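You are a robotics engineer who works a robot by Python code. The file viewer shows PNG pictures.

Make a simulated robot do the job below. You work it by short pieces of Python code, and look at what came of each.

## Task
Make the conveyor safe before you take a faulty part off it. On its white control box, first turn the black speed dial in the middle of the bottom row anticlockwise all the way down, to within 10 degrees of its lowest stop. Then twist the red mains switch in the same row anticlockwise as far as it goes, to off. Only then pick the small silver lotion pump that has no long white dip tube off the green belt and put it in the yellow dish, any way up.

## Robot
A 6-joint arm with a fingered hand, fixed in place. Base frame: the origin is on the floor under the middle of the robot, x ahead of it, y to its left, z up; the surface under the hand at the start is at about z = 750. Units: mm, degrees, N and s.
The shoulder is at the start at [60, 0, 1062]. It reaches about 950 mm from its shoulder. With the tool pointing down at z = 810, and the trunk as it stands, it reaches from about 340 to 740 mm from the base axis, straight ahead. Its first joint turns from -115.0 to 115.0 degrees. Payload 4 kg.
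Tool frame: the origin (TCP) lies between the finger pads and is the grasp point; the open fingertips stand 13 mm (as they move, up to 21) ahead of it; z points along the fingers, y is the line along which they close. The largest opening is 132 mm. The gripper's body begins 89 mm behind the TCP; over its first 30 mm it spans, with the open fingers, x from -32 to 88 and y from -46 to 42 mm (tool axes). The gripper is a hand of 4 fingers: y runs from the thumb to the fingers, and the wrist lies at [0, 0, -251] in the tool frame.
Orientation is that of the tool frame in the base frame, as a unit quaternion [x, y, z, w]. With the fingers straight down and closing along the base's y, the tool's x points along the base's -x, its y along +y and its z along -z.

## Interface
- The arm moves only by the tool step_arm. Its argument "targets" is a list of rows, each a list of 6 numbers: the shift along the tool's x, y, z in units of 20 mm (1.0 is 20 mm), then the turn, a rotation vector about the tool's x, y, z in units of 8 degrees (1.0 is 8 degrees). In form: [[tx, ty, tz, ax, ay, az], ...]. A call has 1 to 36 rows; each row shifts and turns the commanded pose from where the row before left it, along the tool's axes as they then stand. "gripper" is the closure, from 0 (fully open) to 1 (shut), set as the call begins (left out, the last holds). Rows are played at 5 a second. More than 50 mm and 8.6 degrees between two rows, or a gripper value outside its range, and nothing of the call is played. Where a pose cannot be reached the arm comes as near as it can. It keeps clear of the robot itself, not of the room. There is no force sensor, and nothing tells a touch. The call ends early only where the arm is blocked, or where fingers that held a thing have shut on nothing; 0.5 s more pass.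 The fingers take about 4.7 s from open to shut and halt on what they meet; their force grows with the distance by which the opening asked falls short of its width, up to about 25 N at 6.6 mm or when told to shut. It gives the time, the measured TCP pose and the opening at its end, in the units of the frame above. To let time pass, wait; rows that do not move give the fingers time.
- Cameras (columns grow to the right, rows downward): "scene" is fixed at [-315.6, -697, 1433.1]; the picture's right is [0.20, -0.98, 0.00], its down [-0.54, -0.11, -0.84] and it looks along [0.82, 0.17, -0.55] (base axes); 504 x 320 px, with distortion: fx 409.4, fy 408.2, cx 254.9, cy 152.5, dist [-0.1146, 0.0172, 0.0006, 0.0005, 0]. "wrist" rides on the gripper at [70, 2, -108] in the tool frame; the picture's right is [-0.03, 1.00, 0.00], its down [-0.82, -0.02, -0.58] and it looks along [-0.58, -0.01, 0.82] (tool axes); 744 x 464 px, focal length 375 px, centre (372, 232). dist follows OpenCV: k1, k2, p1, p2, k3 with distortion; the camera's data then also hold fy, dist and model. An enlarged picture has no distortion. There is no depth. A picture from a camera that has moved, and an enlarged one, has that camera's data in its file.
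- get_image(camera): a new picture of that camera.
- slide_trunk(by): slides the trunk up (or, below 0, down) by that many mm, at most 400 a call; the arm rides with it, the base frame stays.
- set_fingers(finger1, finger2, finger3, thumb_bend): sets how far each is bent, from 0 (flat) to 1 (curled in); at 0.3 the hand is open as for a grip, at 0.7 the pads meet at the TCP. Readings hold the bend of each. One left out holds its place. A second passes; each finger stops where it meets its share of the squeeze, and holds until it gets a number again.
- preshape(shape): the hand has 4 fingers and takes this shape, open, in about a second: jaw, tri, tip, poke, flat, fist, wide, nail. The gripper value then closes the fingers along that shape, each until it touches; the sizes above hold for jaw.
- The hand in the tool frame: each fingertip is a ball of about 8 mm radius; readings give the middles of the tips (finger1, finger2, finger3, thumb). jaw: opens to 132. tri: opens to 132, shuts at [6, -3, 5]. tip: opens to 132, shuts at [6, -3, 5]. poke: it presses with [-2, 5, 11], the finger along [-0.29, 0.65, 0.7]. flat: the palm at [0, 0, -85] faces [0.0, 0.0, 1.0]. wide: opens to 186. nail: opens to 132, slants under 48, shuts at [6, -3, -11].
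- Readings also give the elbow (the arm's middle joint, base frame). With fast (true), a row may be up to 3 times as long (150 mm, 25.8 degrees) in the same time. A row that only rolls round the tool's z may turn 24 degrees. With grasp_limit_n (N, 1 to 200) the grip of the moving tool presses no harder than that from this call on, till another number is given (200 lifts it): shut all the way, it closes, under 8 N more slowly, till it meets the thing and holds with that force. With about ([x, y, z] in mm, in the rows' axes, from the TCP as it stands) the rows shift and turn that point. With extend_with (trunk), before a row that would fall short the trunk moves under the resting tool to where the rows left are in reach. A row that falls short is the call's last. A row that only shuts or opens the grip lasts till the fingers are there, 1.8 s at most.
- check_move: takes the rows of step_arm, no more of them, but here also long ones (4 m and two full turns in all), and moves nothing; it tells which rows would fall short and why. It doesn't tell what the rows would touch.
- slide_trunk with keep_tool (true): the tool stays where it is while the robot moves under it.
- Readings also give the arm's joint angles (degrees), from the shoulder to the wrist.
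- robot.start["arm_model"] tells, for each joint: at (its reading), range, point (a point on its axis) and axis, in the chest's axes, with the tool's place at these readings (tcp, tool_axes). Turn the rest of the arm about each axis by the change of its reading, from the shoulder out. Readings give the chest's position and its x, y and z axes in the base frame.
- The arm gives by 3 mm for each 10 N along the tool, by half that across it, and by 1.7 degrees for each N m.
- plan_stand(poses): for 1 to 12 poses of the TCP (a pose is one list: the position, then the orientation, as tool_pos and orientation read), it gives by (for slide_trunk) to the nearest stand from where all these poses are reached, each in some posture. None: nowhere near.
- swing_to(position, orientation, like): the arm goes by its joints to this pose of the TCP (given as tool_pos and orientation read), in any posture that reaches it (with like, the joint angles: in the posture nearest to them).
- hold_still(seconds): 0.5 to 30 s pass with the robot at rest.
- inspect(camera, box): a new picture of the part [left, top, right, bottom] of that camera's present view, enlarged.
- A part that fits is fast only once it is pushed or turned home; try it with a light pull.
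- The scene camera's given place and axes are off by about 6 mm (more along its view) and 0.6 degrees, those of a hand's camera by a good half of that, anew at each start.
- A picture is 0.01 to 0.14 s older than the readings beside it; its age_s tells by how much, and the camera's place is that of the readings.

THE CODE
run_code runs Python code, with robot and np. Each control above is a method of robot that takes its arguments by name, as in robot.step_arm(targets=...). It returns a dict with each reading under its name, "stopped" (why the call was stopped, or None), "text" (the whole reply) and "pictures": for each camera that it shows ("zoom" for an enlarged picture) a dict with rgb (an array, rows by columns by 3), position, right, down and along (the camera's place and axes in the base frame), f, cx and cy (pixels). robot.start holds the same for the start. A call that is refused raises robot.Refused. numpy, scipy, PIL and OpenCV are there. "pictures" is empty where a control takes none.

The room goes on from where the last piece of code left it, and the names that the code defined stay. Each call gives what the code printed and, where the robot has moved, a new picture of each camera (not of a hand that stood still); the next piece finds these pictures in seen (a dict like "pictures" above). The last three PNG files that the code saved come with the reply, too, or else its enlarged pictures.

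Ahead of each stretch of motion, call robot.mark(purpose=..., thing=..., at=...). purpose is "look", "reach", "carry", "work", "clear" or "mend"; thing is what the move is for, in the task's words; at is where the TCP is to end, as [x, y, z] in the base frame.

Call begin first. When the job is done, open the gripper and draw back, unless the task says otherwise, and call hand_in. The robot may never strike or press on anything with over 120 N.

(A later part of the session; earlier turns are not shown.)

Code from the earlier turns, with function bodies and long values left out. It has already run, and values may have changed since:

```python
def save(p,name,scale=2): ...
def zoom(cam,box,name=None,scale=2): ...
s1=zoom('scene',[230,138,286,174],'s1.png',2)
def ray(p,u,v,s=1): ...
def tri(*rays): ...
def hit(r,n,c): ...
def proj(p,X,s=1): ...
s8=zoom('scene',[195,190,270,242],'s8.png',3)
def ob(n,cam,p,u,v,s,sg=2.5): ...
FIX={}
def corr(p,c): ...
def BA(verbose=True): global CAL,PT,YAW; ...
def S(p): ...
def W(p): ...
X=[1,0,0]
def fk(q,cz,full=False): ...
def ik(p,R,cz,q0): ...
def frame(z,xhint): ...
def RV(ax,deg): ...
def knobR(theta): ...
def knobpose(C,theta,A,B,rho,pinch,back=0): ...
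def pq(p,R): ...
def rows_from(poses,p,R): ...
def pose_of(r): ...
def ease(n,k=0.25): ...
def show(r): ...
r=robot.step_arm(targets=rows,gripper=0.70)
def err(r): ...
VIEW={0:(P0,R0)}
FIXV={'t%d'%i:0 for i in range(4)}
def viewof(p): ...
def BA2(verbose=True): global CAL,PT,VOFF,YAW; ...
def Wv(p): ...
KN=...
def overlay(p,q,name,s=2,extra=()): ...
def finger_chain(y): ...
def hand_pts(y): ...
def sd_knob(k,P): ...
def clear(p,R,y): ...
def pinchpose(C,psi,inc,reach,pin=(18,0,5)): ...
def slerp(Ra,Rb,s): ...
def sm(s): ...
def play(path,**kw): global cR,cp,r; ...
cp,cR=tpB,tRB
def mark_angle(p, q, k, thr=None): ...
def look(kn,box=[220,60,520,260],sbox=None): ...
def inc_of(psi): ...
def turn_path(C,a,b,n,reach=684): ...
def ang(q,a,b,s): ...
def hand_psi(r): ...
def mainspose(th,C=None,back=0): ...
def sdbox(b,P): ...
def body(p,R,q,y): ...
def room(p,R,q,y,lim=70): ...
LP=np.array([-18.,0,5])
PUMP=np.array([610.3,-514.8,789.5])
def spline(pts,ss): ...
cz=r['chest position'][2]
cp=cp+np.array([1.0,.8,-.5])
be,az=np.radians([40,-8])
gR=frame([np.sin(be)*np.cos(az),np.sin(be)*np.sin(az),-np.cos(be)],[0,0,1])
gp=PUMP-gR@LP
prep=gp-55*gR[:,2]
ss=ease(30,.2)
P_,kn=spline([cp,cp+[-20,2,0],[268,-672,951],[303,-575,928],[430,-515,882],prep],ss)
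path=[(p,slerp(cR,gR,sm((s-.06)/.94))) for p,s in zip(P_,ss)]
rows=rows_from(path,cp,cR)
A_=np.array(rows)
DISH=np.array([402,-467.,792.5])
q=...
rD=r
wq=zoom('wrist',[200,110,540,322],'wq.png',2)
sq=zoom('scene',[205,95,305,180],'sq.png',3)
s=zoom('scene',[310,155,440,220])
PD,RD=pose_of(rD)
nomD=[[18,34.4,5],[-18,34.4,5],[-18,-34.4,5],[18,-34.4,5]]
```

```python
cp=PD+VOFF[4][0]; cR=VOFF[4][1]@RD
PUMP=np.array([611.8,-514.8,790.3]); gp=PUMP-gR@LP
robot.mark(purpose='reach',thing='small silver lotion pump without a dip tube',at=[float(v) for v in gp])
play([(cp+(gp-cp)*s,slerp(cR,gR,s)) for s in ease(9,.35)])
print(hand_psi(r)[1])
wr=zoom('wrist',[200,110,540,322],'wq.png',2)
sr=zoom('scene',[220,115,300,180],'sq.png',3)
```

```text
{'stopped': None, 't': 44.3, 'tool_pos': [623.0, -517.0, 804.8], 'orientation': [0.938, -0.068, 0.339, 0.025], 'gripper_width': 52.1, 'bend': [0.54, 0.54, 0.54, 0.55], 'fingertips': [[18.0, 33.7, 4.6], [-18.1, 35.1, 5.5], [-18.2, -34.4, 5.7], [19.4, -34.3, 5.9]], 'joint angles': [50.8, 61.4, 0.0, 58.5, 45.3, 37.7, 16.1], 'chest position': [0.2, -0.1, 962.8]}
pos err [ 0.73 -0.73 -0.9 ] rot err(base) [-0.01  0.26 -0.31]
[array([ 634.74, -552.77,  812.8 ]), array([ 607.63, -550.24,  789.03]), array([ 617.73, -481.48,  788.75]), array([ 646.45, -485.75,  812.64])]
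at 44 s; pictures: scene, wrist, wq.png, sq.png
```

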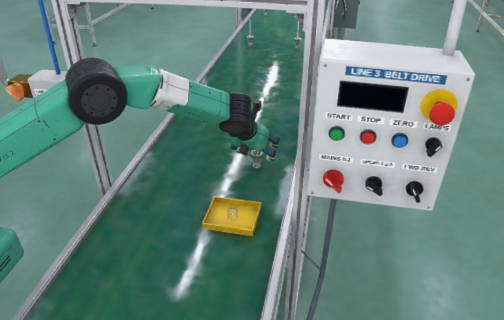

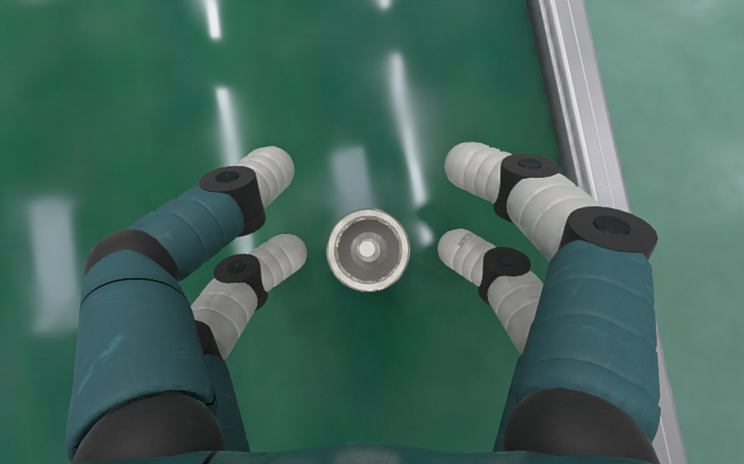

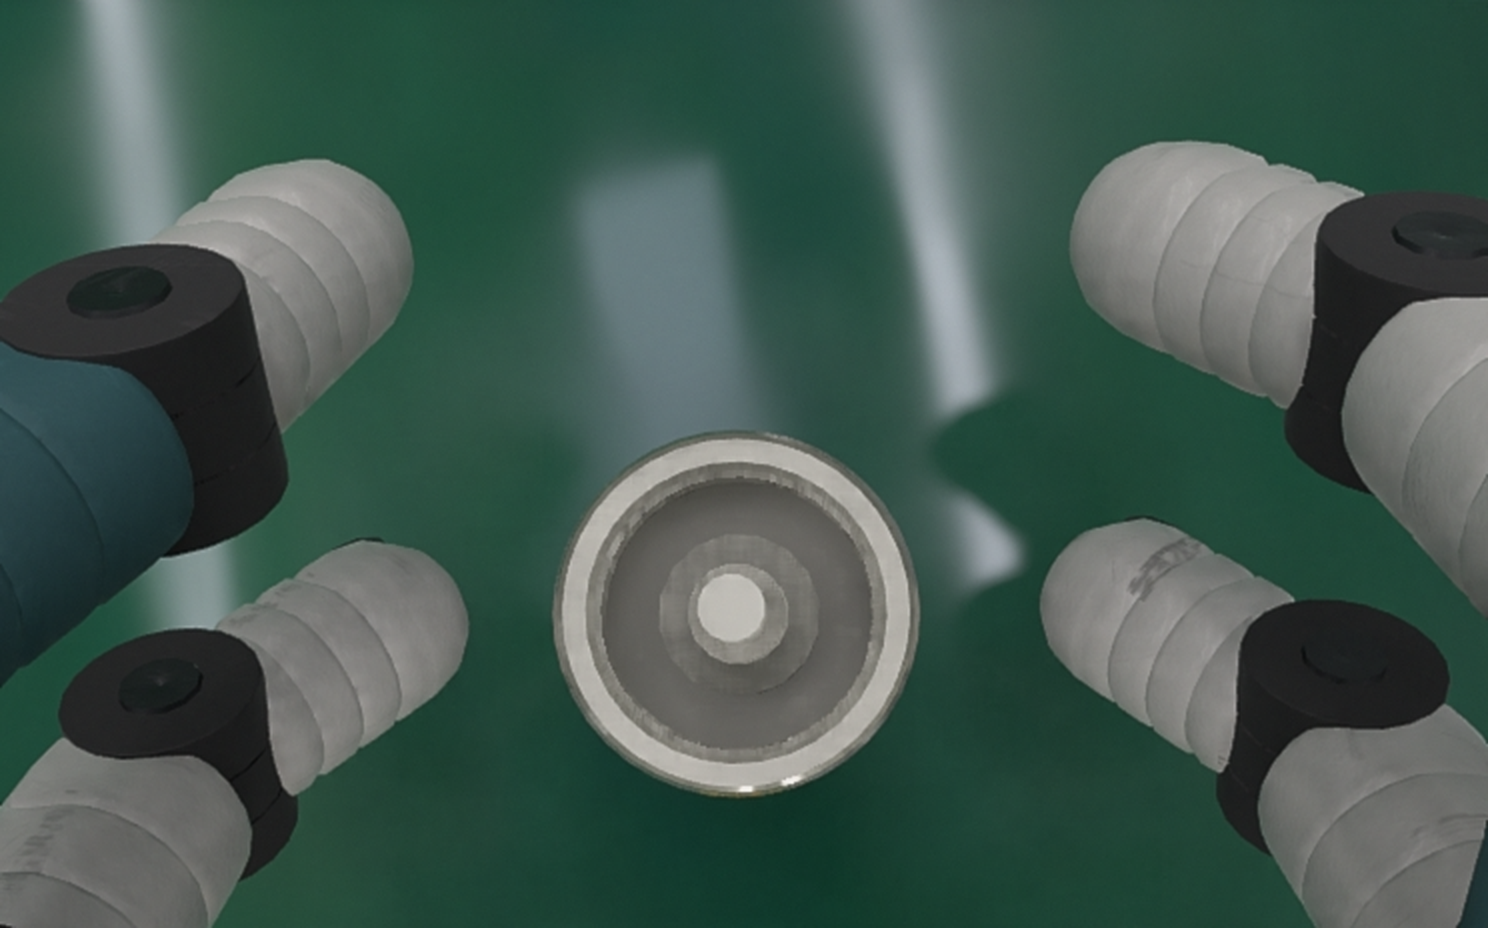

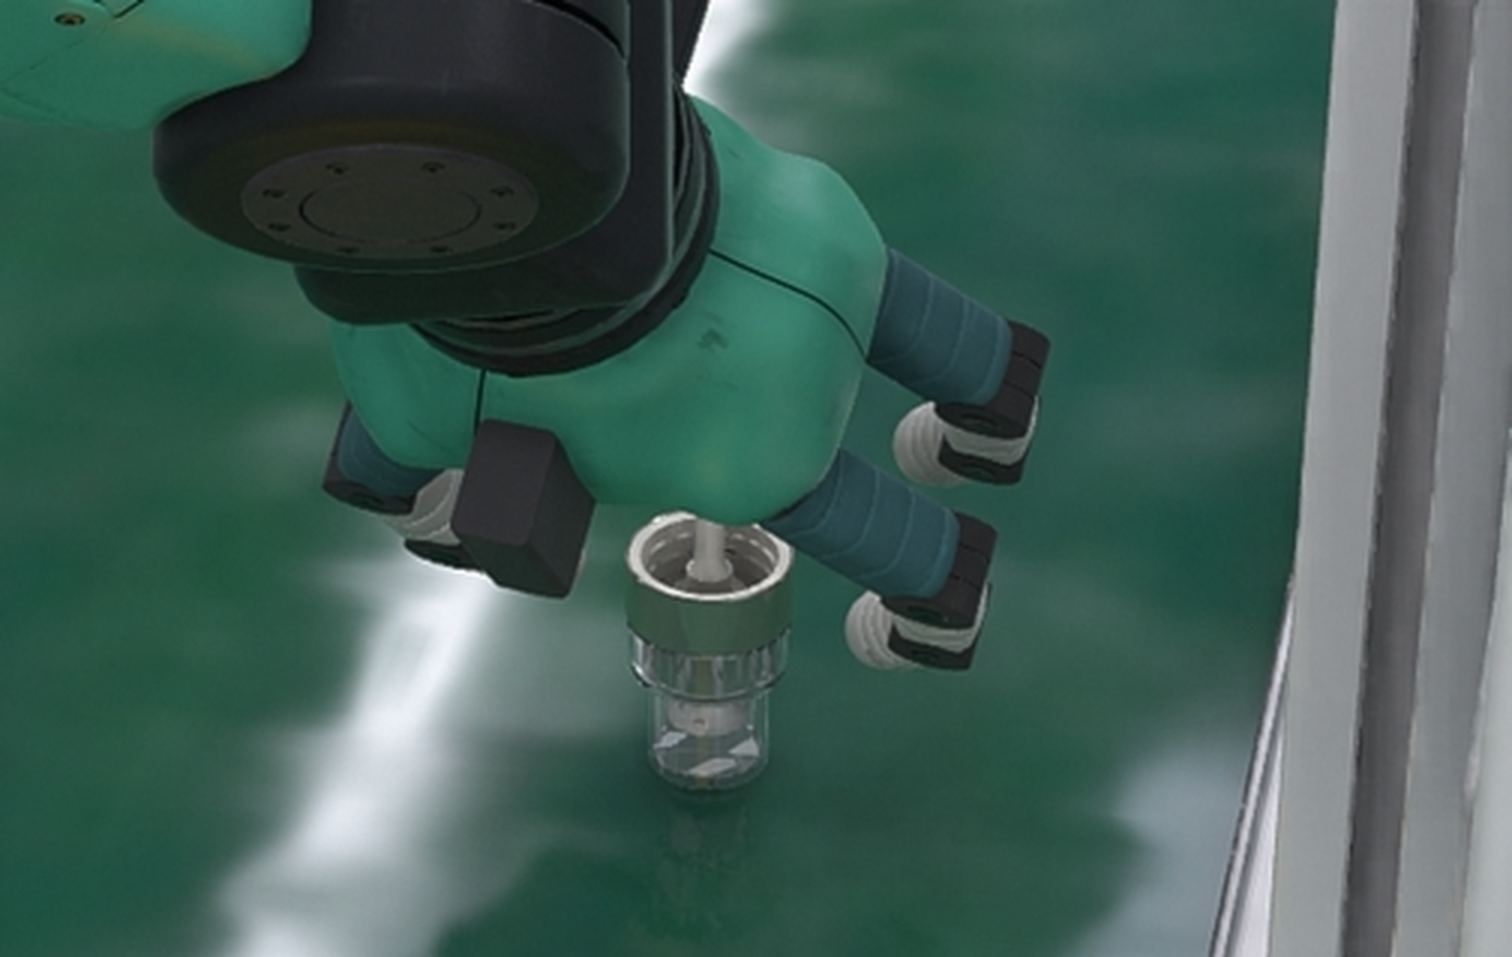

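```python
tp=cp-1.5*cR[:,1]+np.array([0,0,0.5])
play([(tp,cR)]*6,gripper=0.85,grasp_limit_n=12)
print(hand_psi(r)[1])
wr=zoom('wrist',[200,110,540,322],'wq.png',2)
sr=zoom('scene',[220,115,300,180],'sq.png',3)
```

```text
{'stopped': None, 't': 45.9, 'tool_pos': [622.2, -515.6, 806.7], 'orientation': [0.938, -0.067, 0.34, 0.024], 'gripper_width': 21.0, 'bend': [0.65, 0.61, 0.61, 0.64], 'fingertips': [[19.1, 17.0, 5.3], [-18.4, 22.4, 5.4], [-17.7, -22.5, 5.7], [18.8, -18.2, 4.7]], 'joint angles': [50.7, 61.0, 0.0, 59.3, 45.6, 37.4, 15.8], 'chest position': [0.1, 0.1, 962.9]}
pos err [-0.28 -0.81  0.5 ] rot err(base) [ 0.05  0.15 -0.16]
[array([ 637.66, -535.  ,  814.86]), array([ 608.46, -536.25,  790.75]), array([ 615.56, -491.91,  790.99]), array([ 642.05, -500.06,  815.15])]
at 46 s; pictures: scene, wrist, wq.png, sq.png
```

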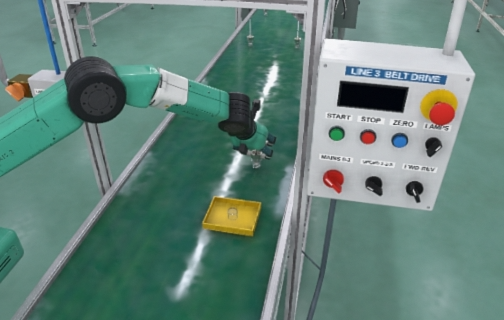

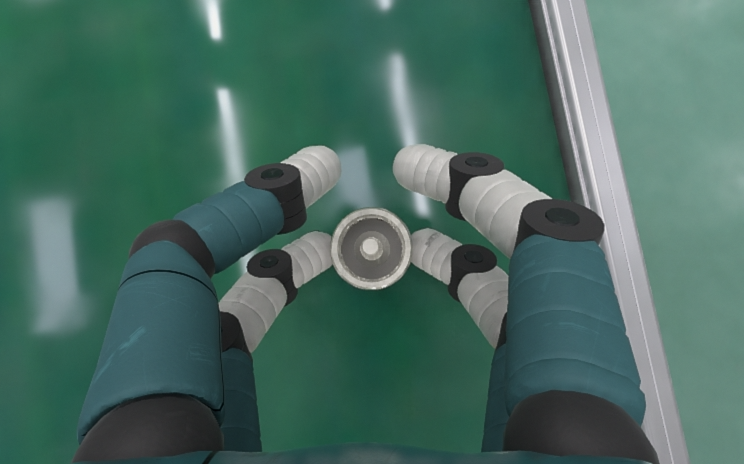

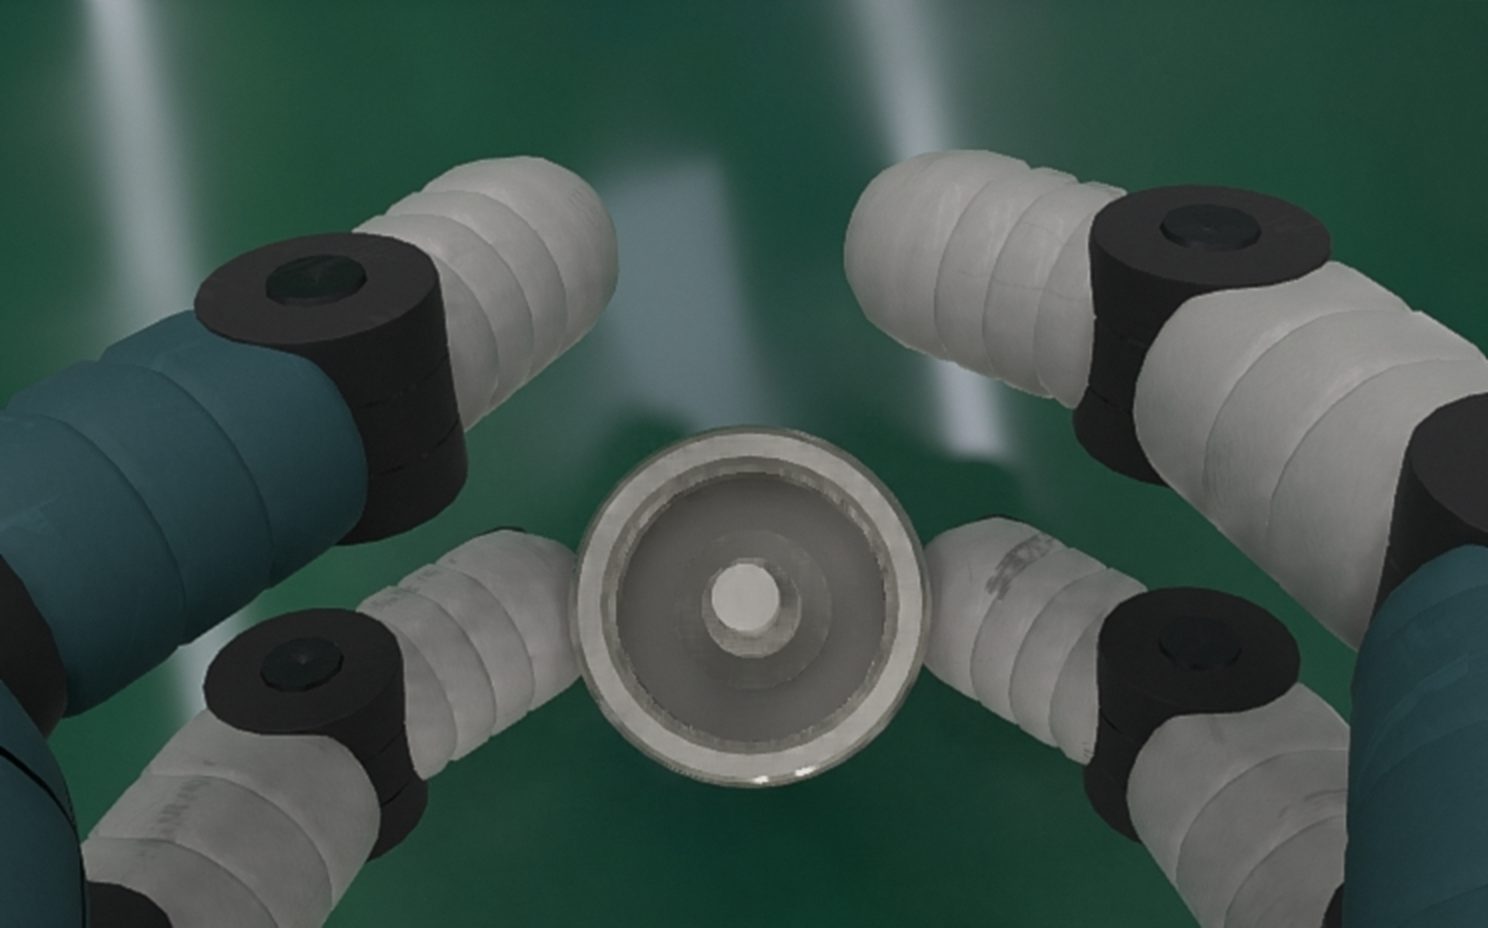

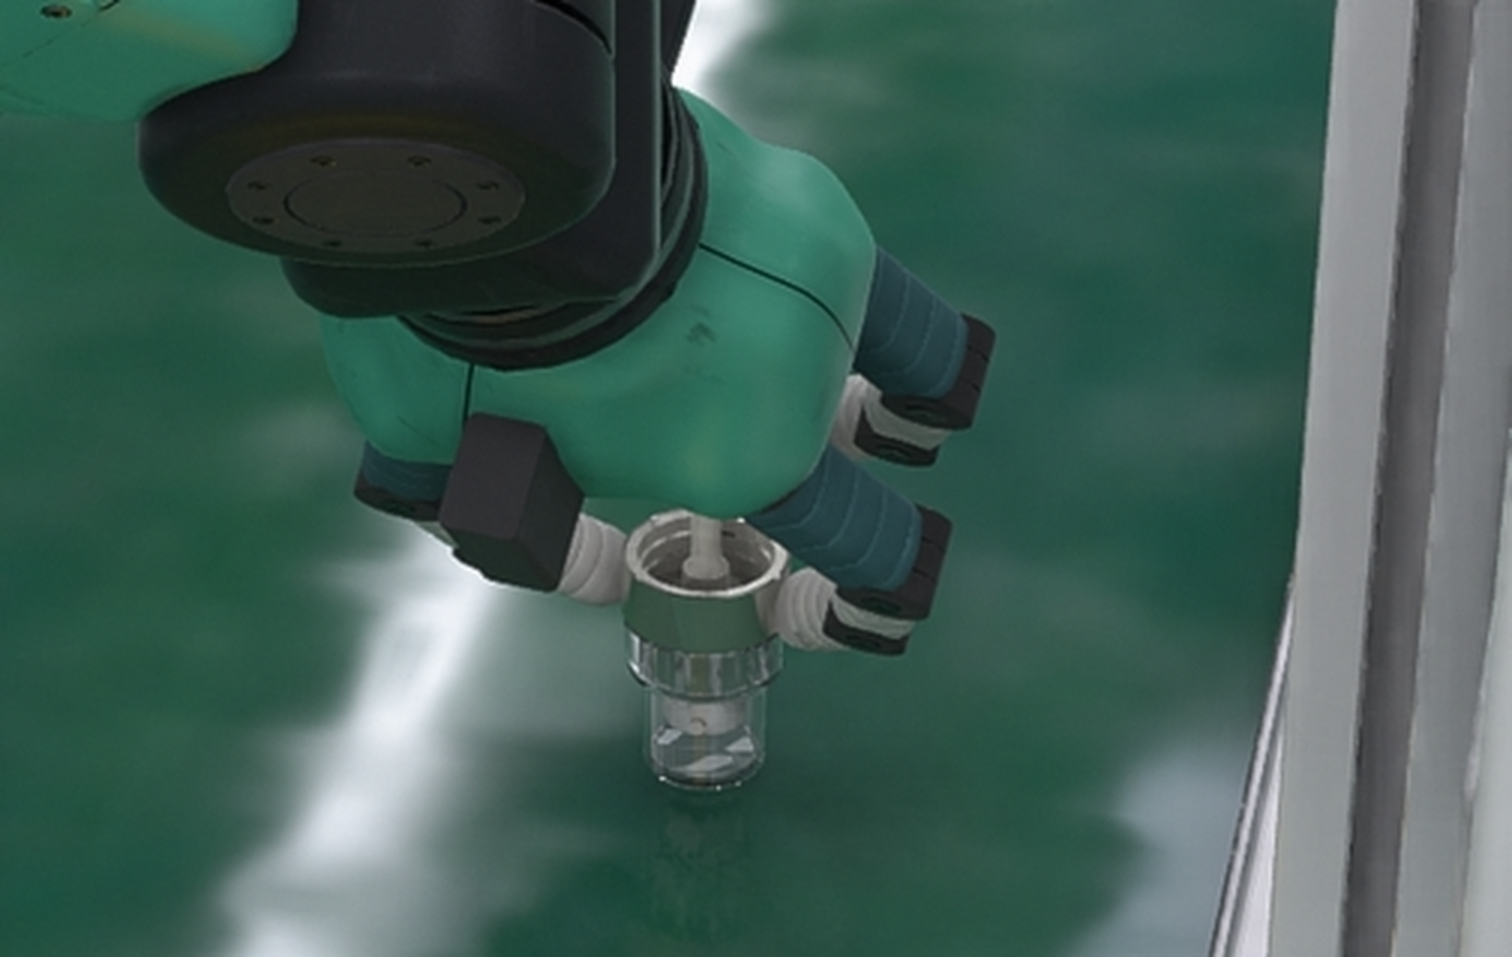

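```python
print('floor',hit(ray(S(s8),850,265,3),X,439),hit(ray(S(s8),443,207,3),X,439),hit(ray(S(s8),660,765,3),X,342.4))
rG=r; PG=pose_of(rG)[0]; g0=cp.copy()
SPOT=np.array([404.,-467.]); dv=np.r_[SPOT-[611.8,-514.4],0]
hov=g0+dv+[0,0,28]
ss=ease(22,.3)
P_,kn=spline([g0,g0+[-2,0.5,18],g0+0.25*dv+[0,0,47],g0+0.75*dv+[0,0,52],g0+0.97*dv+[0,0,40],hov],ss)
print((P_-g0+[611.8,-514.4,750]).round(0))
robot.mark(purpose='carry',thing='small silver lotion pump without a dip tube',at=[float(v) for v in g0+dv+[0,0,2.5]])
play([(p,cR) for p in P_])
print(hand_psi(r)[1])
wt=zoom('wrist',[160,90,600,365],'wq.png',2)
st_=zoom('scene',[185,170,285,245],'sq.png',3)
```

```text
floor [ 439.   -500.53  753.06] [ 439.   -442.48  753.28] [ 342.4  -499.02  751.94]
[[ 612. -514.  751.]
 [ 612. -514.  753.]
 [ 612. -514.  758.]
 [ 611. -514.  764.]
 [ 608. -514.  771.]
 [ 601. -512.  779.]
 [ 587. -509.  787.]
 [ 570. -505.  794.]
 [ 552. -501.  799.]
 [ 534. -497.  802.]
 [ 515. -492.  804.]
 [ 496. -488.  804.]
 [ 477. -484.  803.]
 [ 459. -480.  802.]
 [ 441. -476.  801.]
 [ 426. -472.  798.]
 [ 415. -470.  794.]
 [ 409. -468.  789.]
 [ 407. -468.  785.]
 [ 405. -467.  781.]
 [ 404. -467.  779.]
 [ 404. -467.  778.]]
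{'stopped': None, 't': 50.7, 'tool_pos': [415.6, -467.0, 833.2], 'orientation': [0.938, -0.067, 0.34, 0.024], 'gripper_width': 21.0, 'bend': [0.64, 0.62, 0.63, 0.64], 'fingertips': [[19.1, 17.0, 5.3], [-17.5, 20.9, 6.1], [-18.5, -20.0, 6.1], [18.8, -18.2, 4.7]], 'joint angles': [66.1, 38.9, 0.0, 103.6, 70.1, 35.3, -26.8], 'chest position': [0.2, -0.0, 962.8]}
pos err [ 0.92  0.39 -1.  ] rot err(base) [ 0.05  0.15 -0.16]
[array([ 431.06, -486.4 ,  841.36]), array([ 403.2 , -486.33,  817.29]), array([ 408.25, -445.73,  816.67]), array([ 435.45, -451.46,  841.65])]
at 51 s; pictures: scene, wrist, wq.png, sq.png
```

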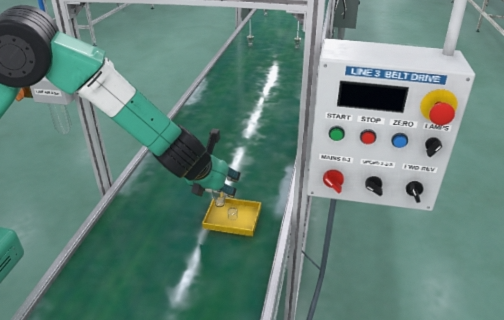

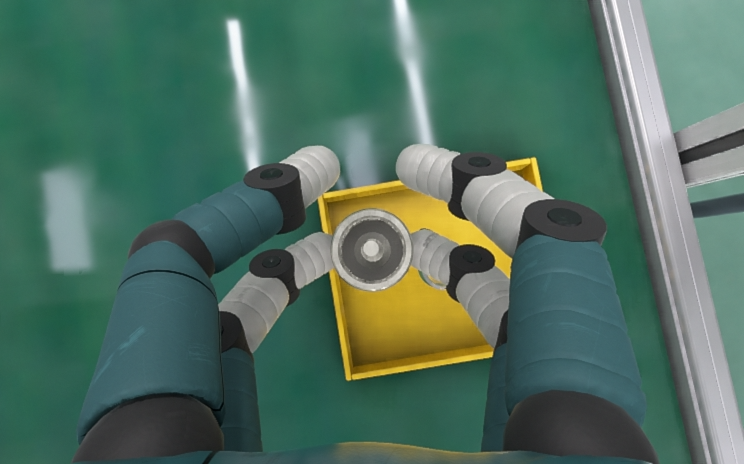

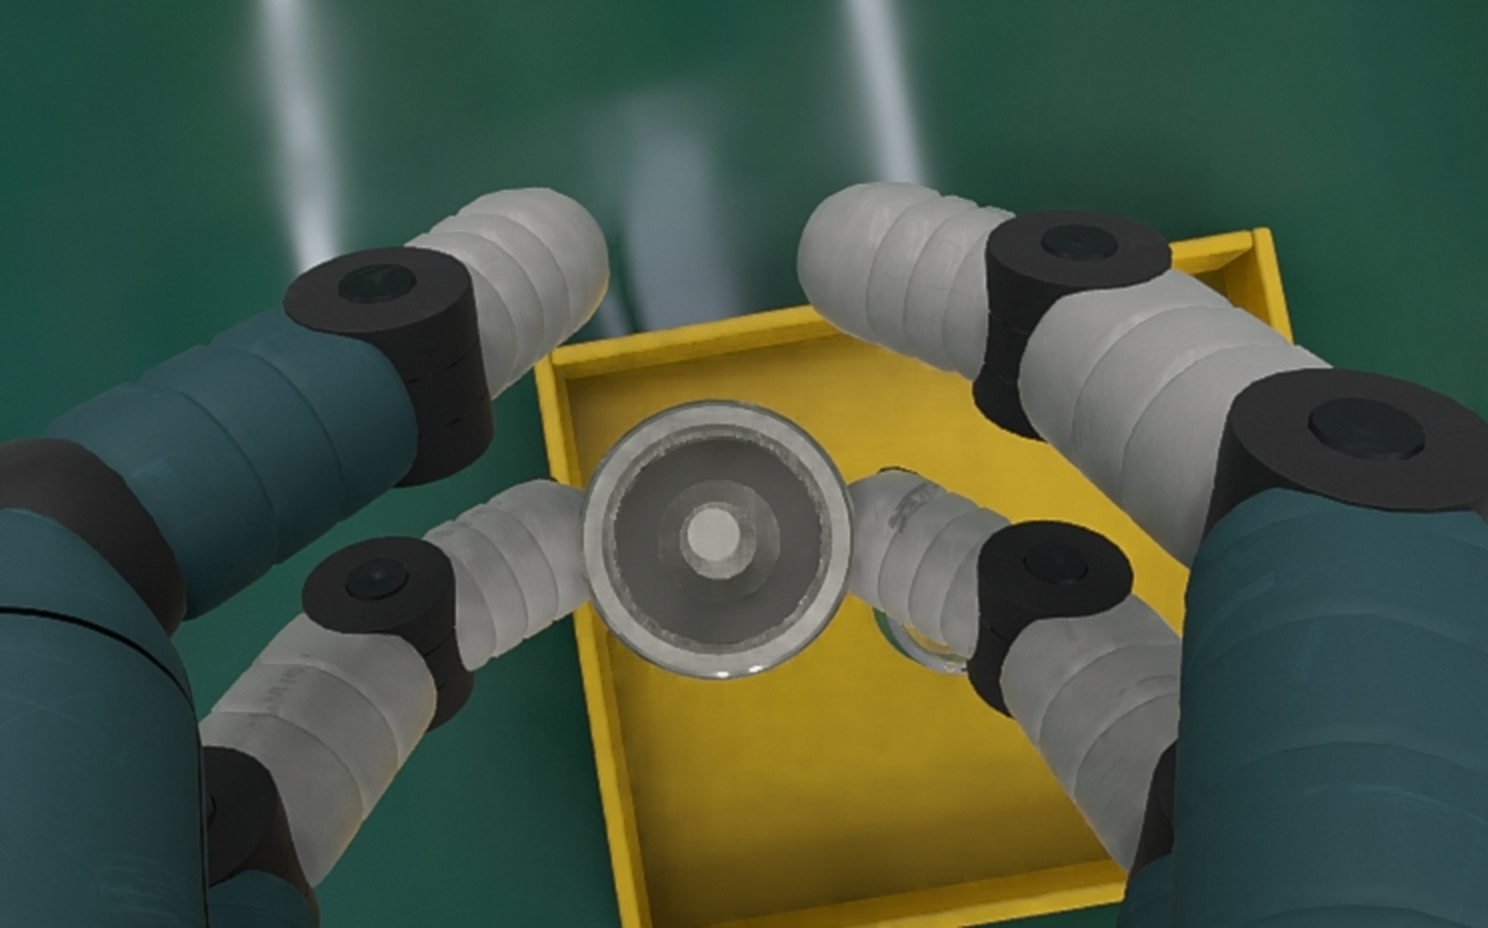

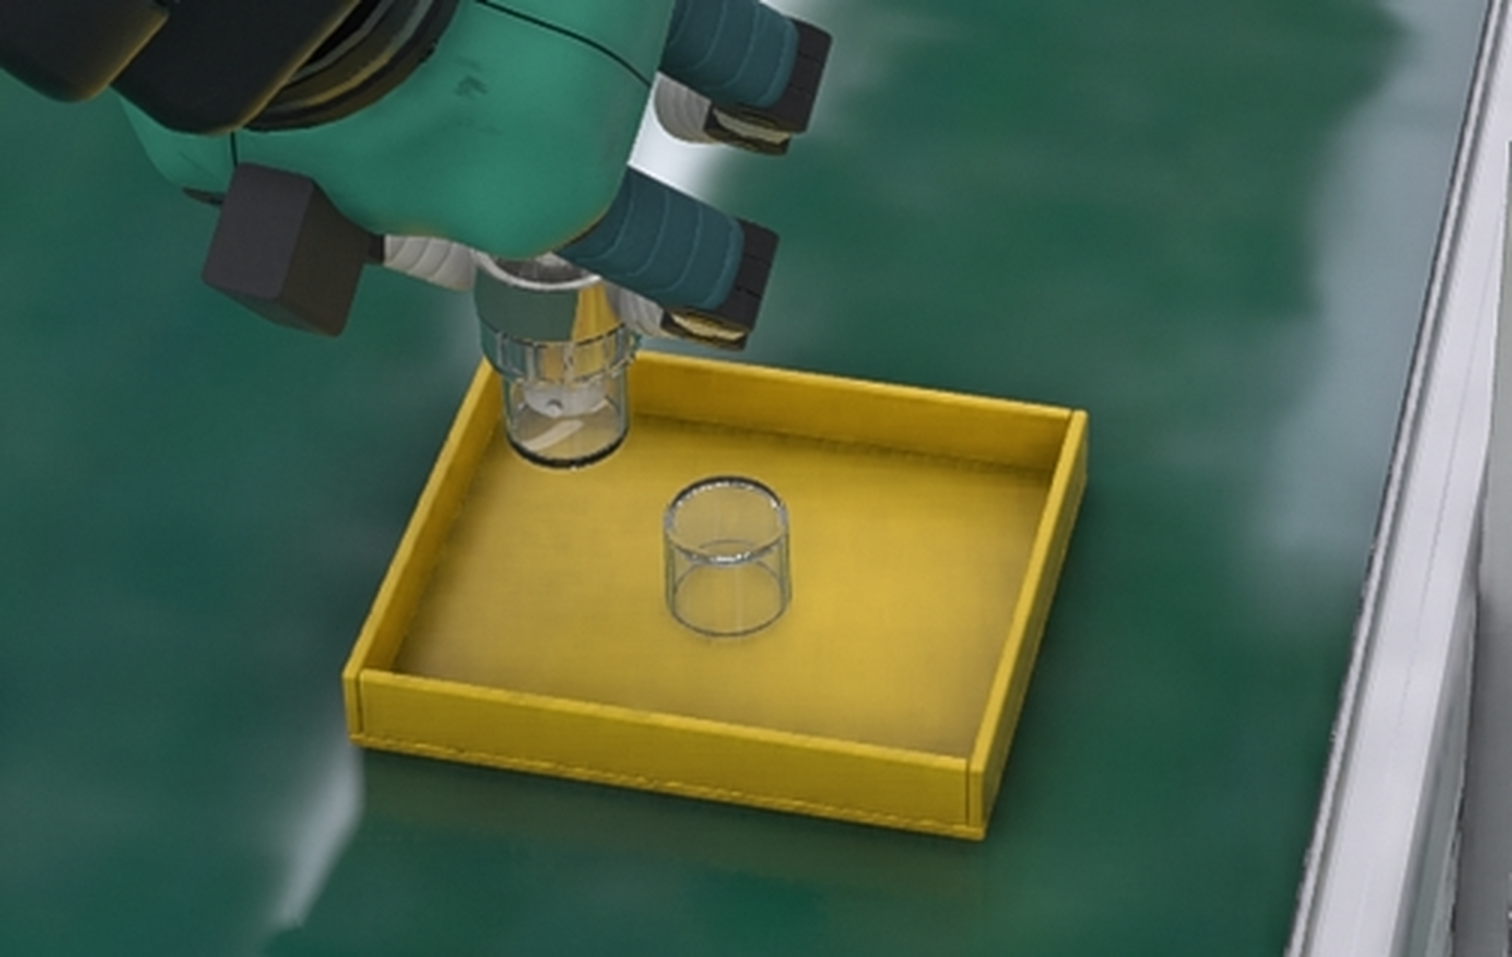

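```python
tp=cp+np.array([0,-0.6,-24.8]); c_=cp.copy()
play([(c_+(tp-c_)*s,cR) for s in ease(7,.4)])
print(hand_psi(r)[1])
wt=zoom('wrist',[160,90,600,365],'wq.png',2)
st_=zoom('scene',[185,170,285,245],'sq.png',3)
print([proj(S(st_),[405.3-11.3,-468.9,z],3) for z in (752.7,755)])
```

```text
{'stopped': None, 't': 52.8, 'tool_pos': [415.3, -467.3, 809.3], 'orientation': [0.937, -0.067, 0.341, 0.025], 'gripper_width': 20.8, 'bend': [0.64, 0.63, 0.62, 0.64], 'fingertips': [[19.1, 17.0, 5.3], [-17.5, 20.9, 6.1], [-18.5, -20.0, 6.1], [18.8, -18.2, 4.7]], 'joint angles': [66.2, 41.5, 0.0, 104.0, 74.1, 34.5, -31.9], 'chest position': [0.2, -0.0, 962.8]}
pos err [ 0.62  0.69 -0.1 ] rot err(base) [-0.07  0.01 -0.2 ]
[array([ 430.73, -486.69,  817.54]), array([ 402.93, -486.65,  793.4 ]), array([ 408.01, -446.06,  792.71]), array([ 435.14, -451.76,  817.76])]
[array([575.22, 568.31]), array([574.7 , 559.39])]
at 53 s; pictures: scene, wrist, wq.png, sq.png
```

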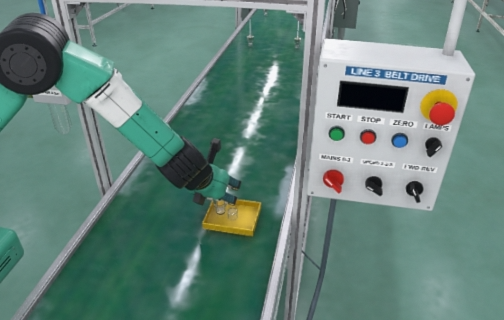

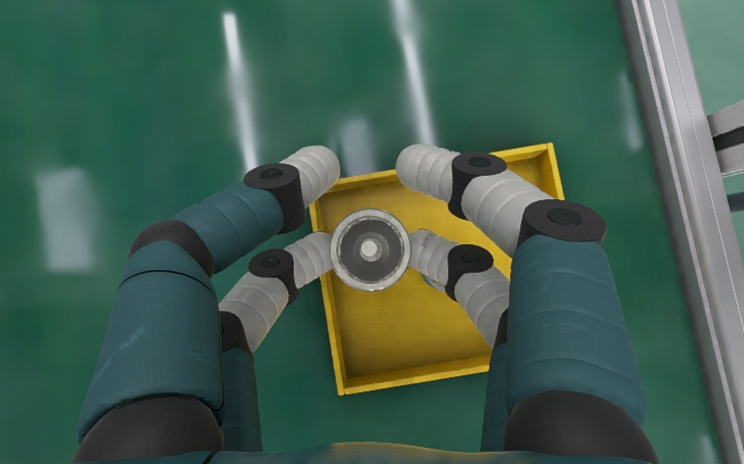

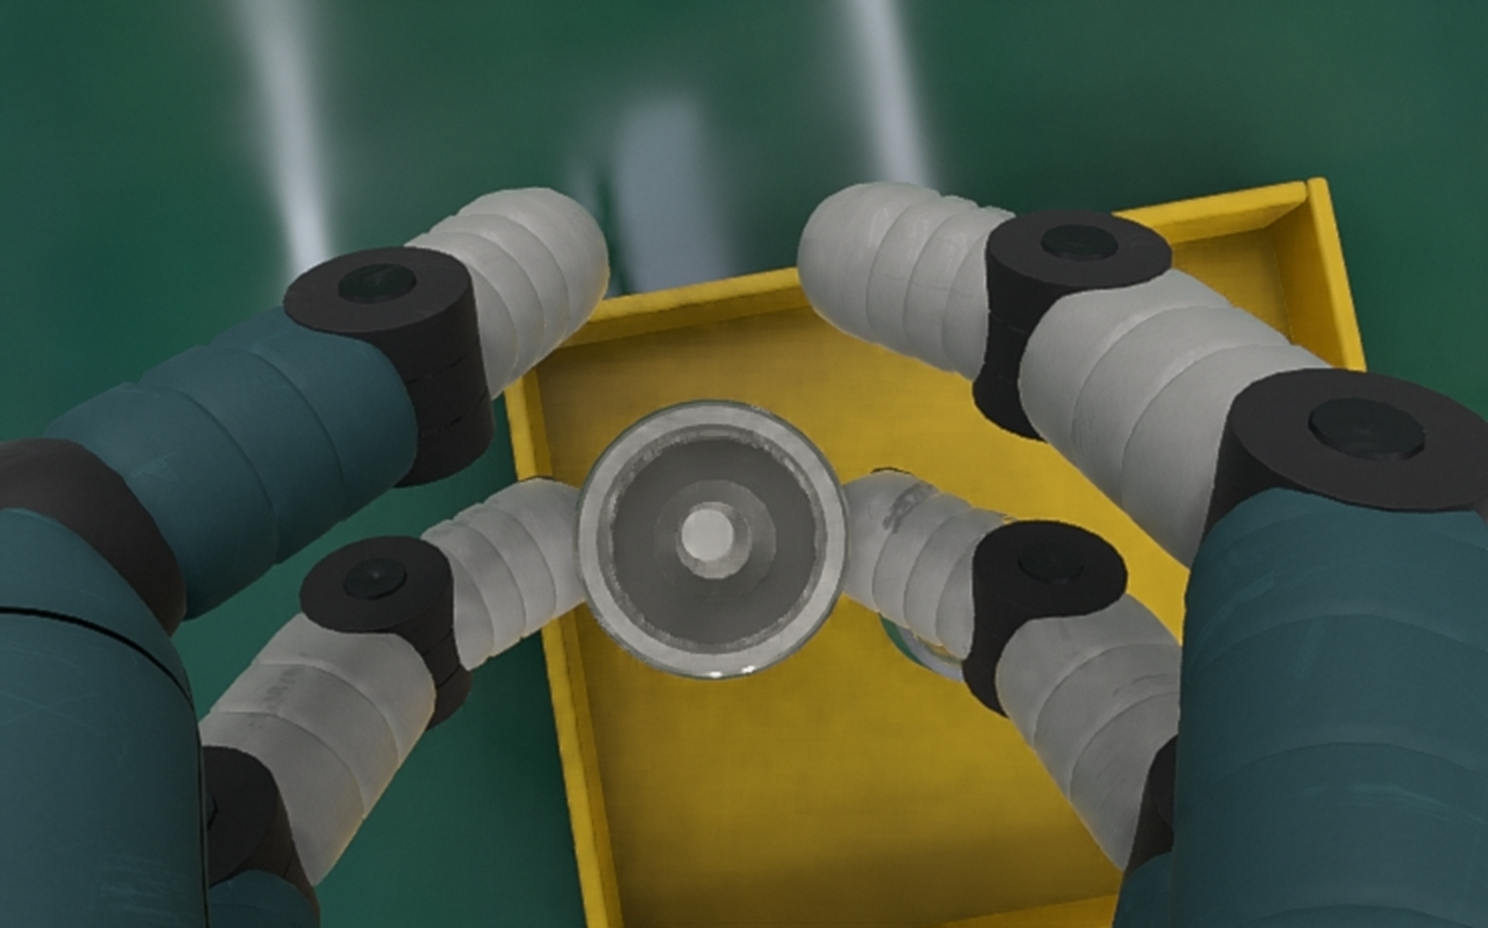

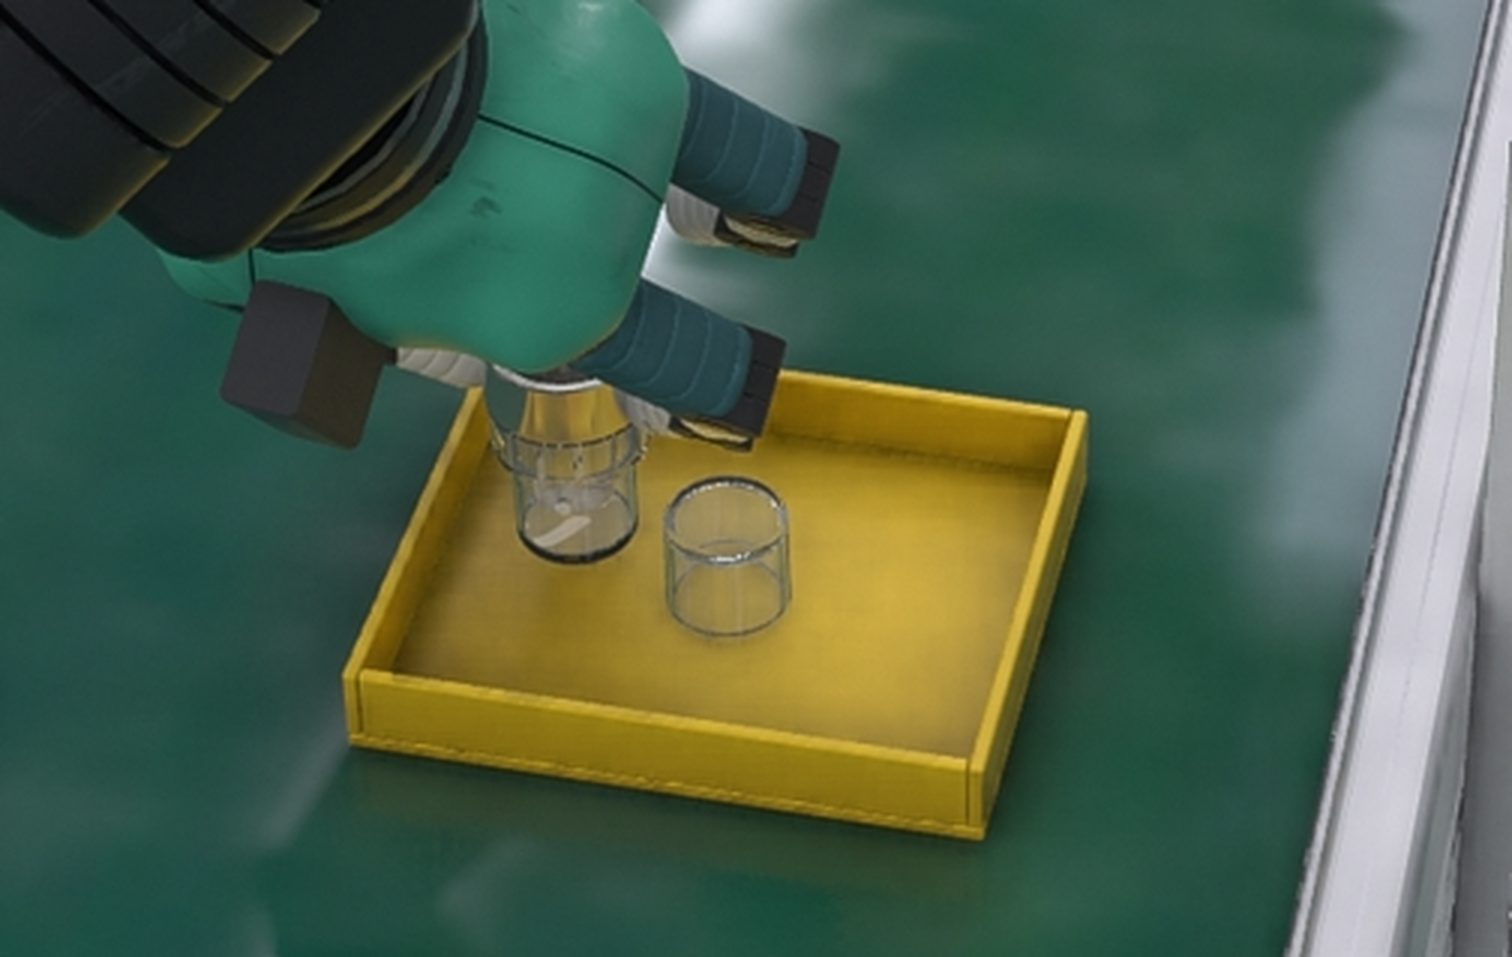

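```python
c_=cp.copy(); tp=c_-120*cR[:,2]+np.array([0,0,35])
path=[(c_,cR)]*6+[(c_+(tp-c_)*s,cR) for s in ease(14,.35)]
q,e=ik(tp,cR,cz,r['joint angles']); print(q,room(tp,cR,q,73,100))
robot.mark(purpose='clear',thing='small silver lotion pump without a dip tube',at=[float(v) for v in tp])
play(path,gripper=0.0)
f1=zoom('scene',[185,170,285,245],'f1.png',2)
f2=zoom('scene',[295,35,485,220],'f2.png',2)
f3=zoom('scene',[225,0,325,60],'f3.png',2)
s=zoom('scene',[310,155,440,220])
for k in KN: print('scene',k,mark_angle(s,S(s),KN[k]))
```

```text
[ 74.78  25.35   0.   105.98  55.38  45.87 -16.  ] {}
{'stopped': None, 't': 58.2, 'tool_pos': [340.4, -456.1, 936.2], 'orientation': [0.937, -0.067, 0.341, 0.025], 'gripper_width': 132.2, 'bend': [0.3, 0.3, 0.3, 0.3], 'fingertips': [[18.4, 74.9, 5.2], [-18.2, 73.7, 4.4], [-18.3, -73.6, 5.0], [17.7, -74.0, 4.8]], 'joint angles': [74.4, 25.2, 0.0, 106.0, 55.2, 45.6, -15.4], 'chest position': [0.2, -0.0, 962.8]}
pos err [ 2.1   1.15 -0.13] rot err(base) [-0.07  0.01 -0.2 ]
scene dial [(-59.8, array([-7.7,  4.4]), array([ 2.1, 14.6]))]
scene mains [(-45.1, array([-8.3,  7.7]), array([ 2.1, 18.5]))]
scene fwd [(-29.9, array([-3.9,  7.7]), array([ 2. , 14.6]))]
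at 58 s; pictures: scene, wrist, f1.png, f2.png, f3.png
```

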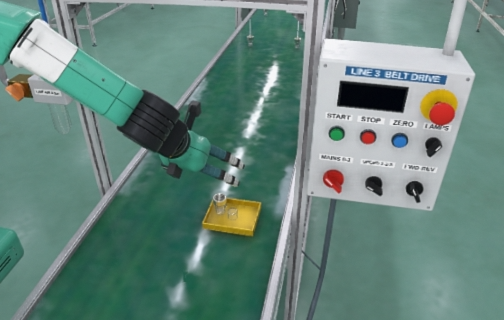

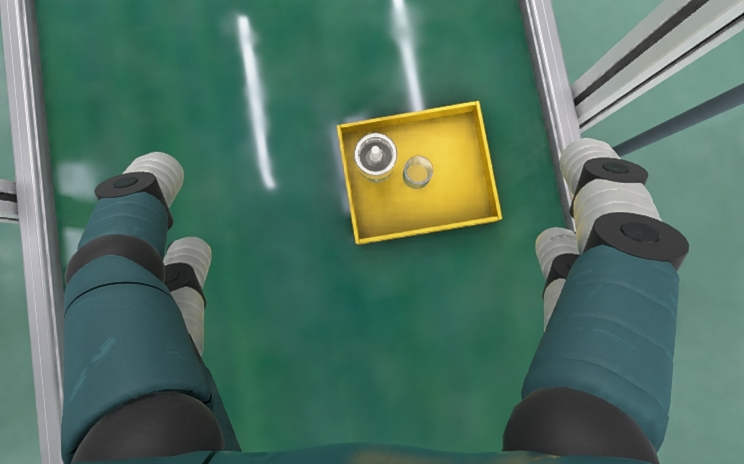

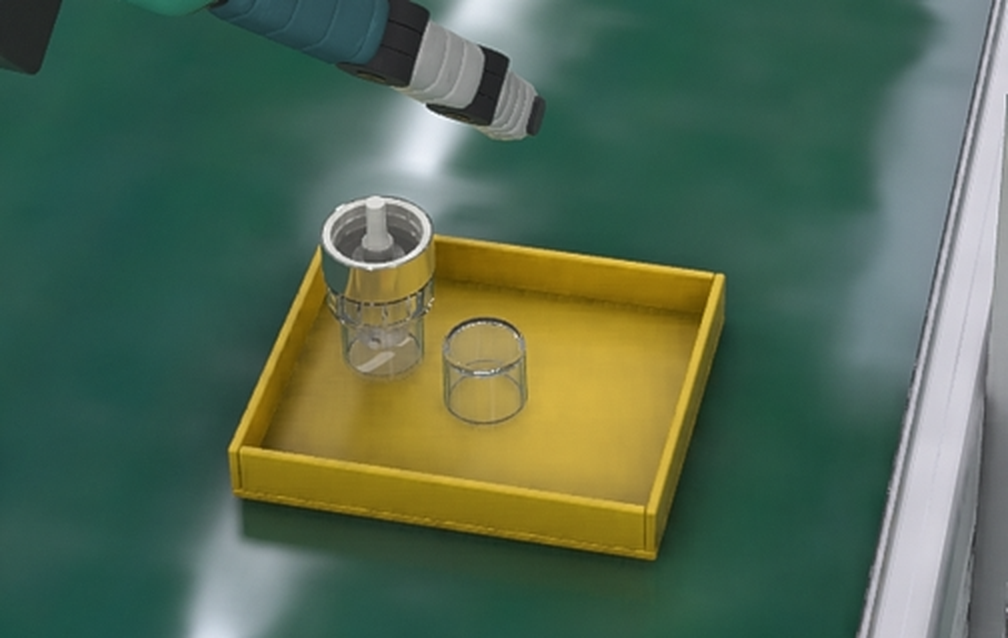

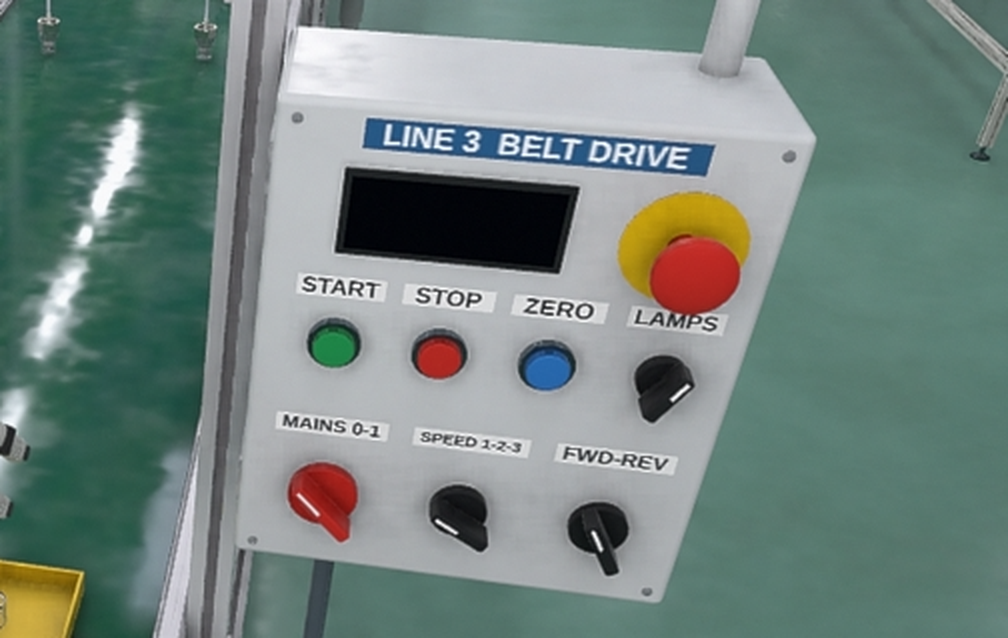

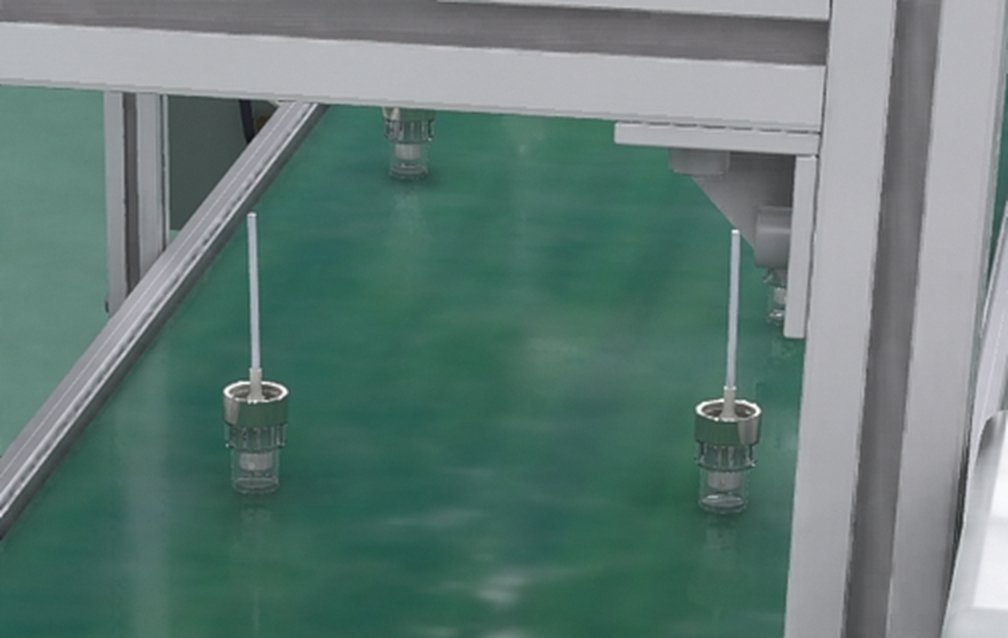

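Request:
hand_in()

```text
Handed in.
```

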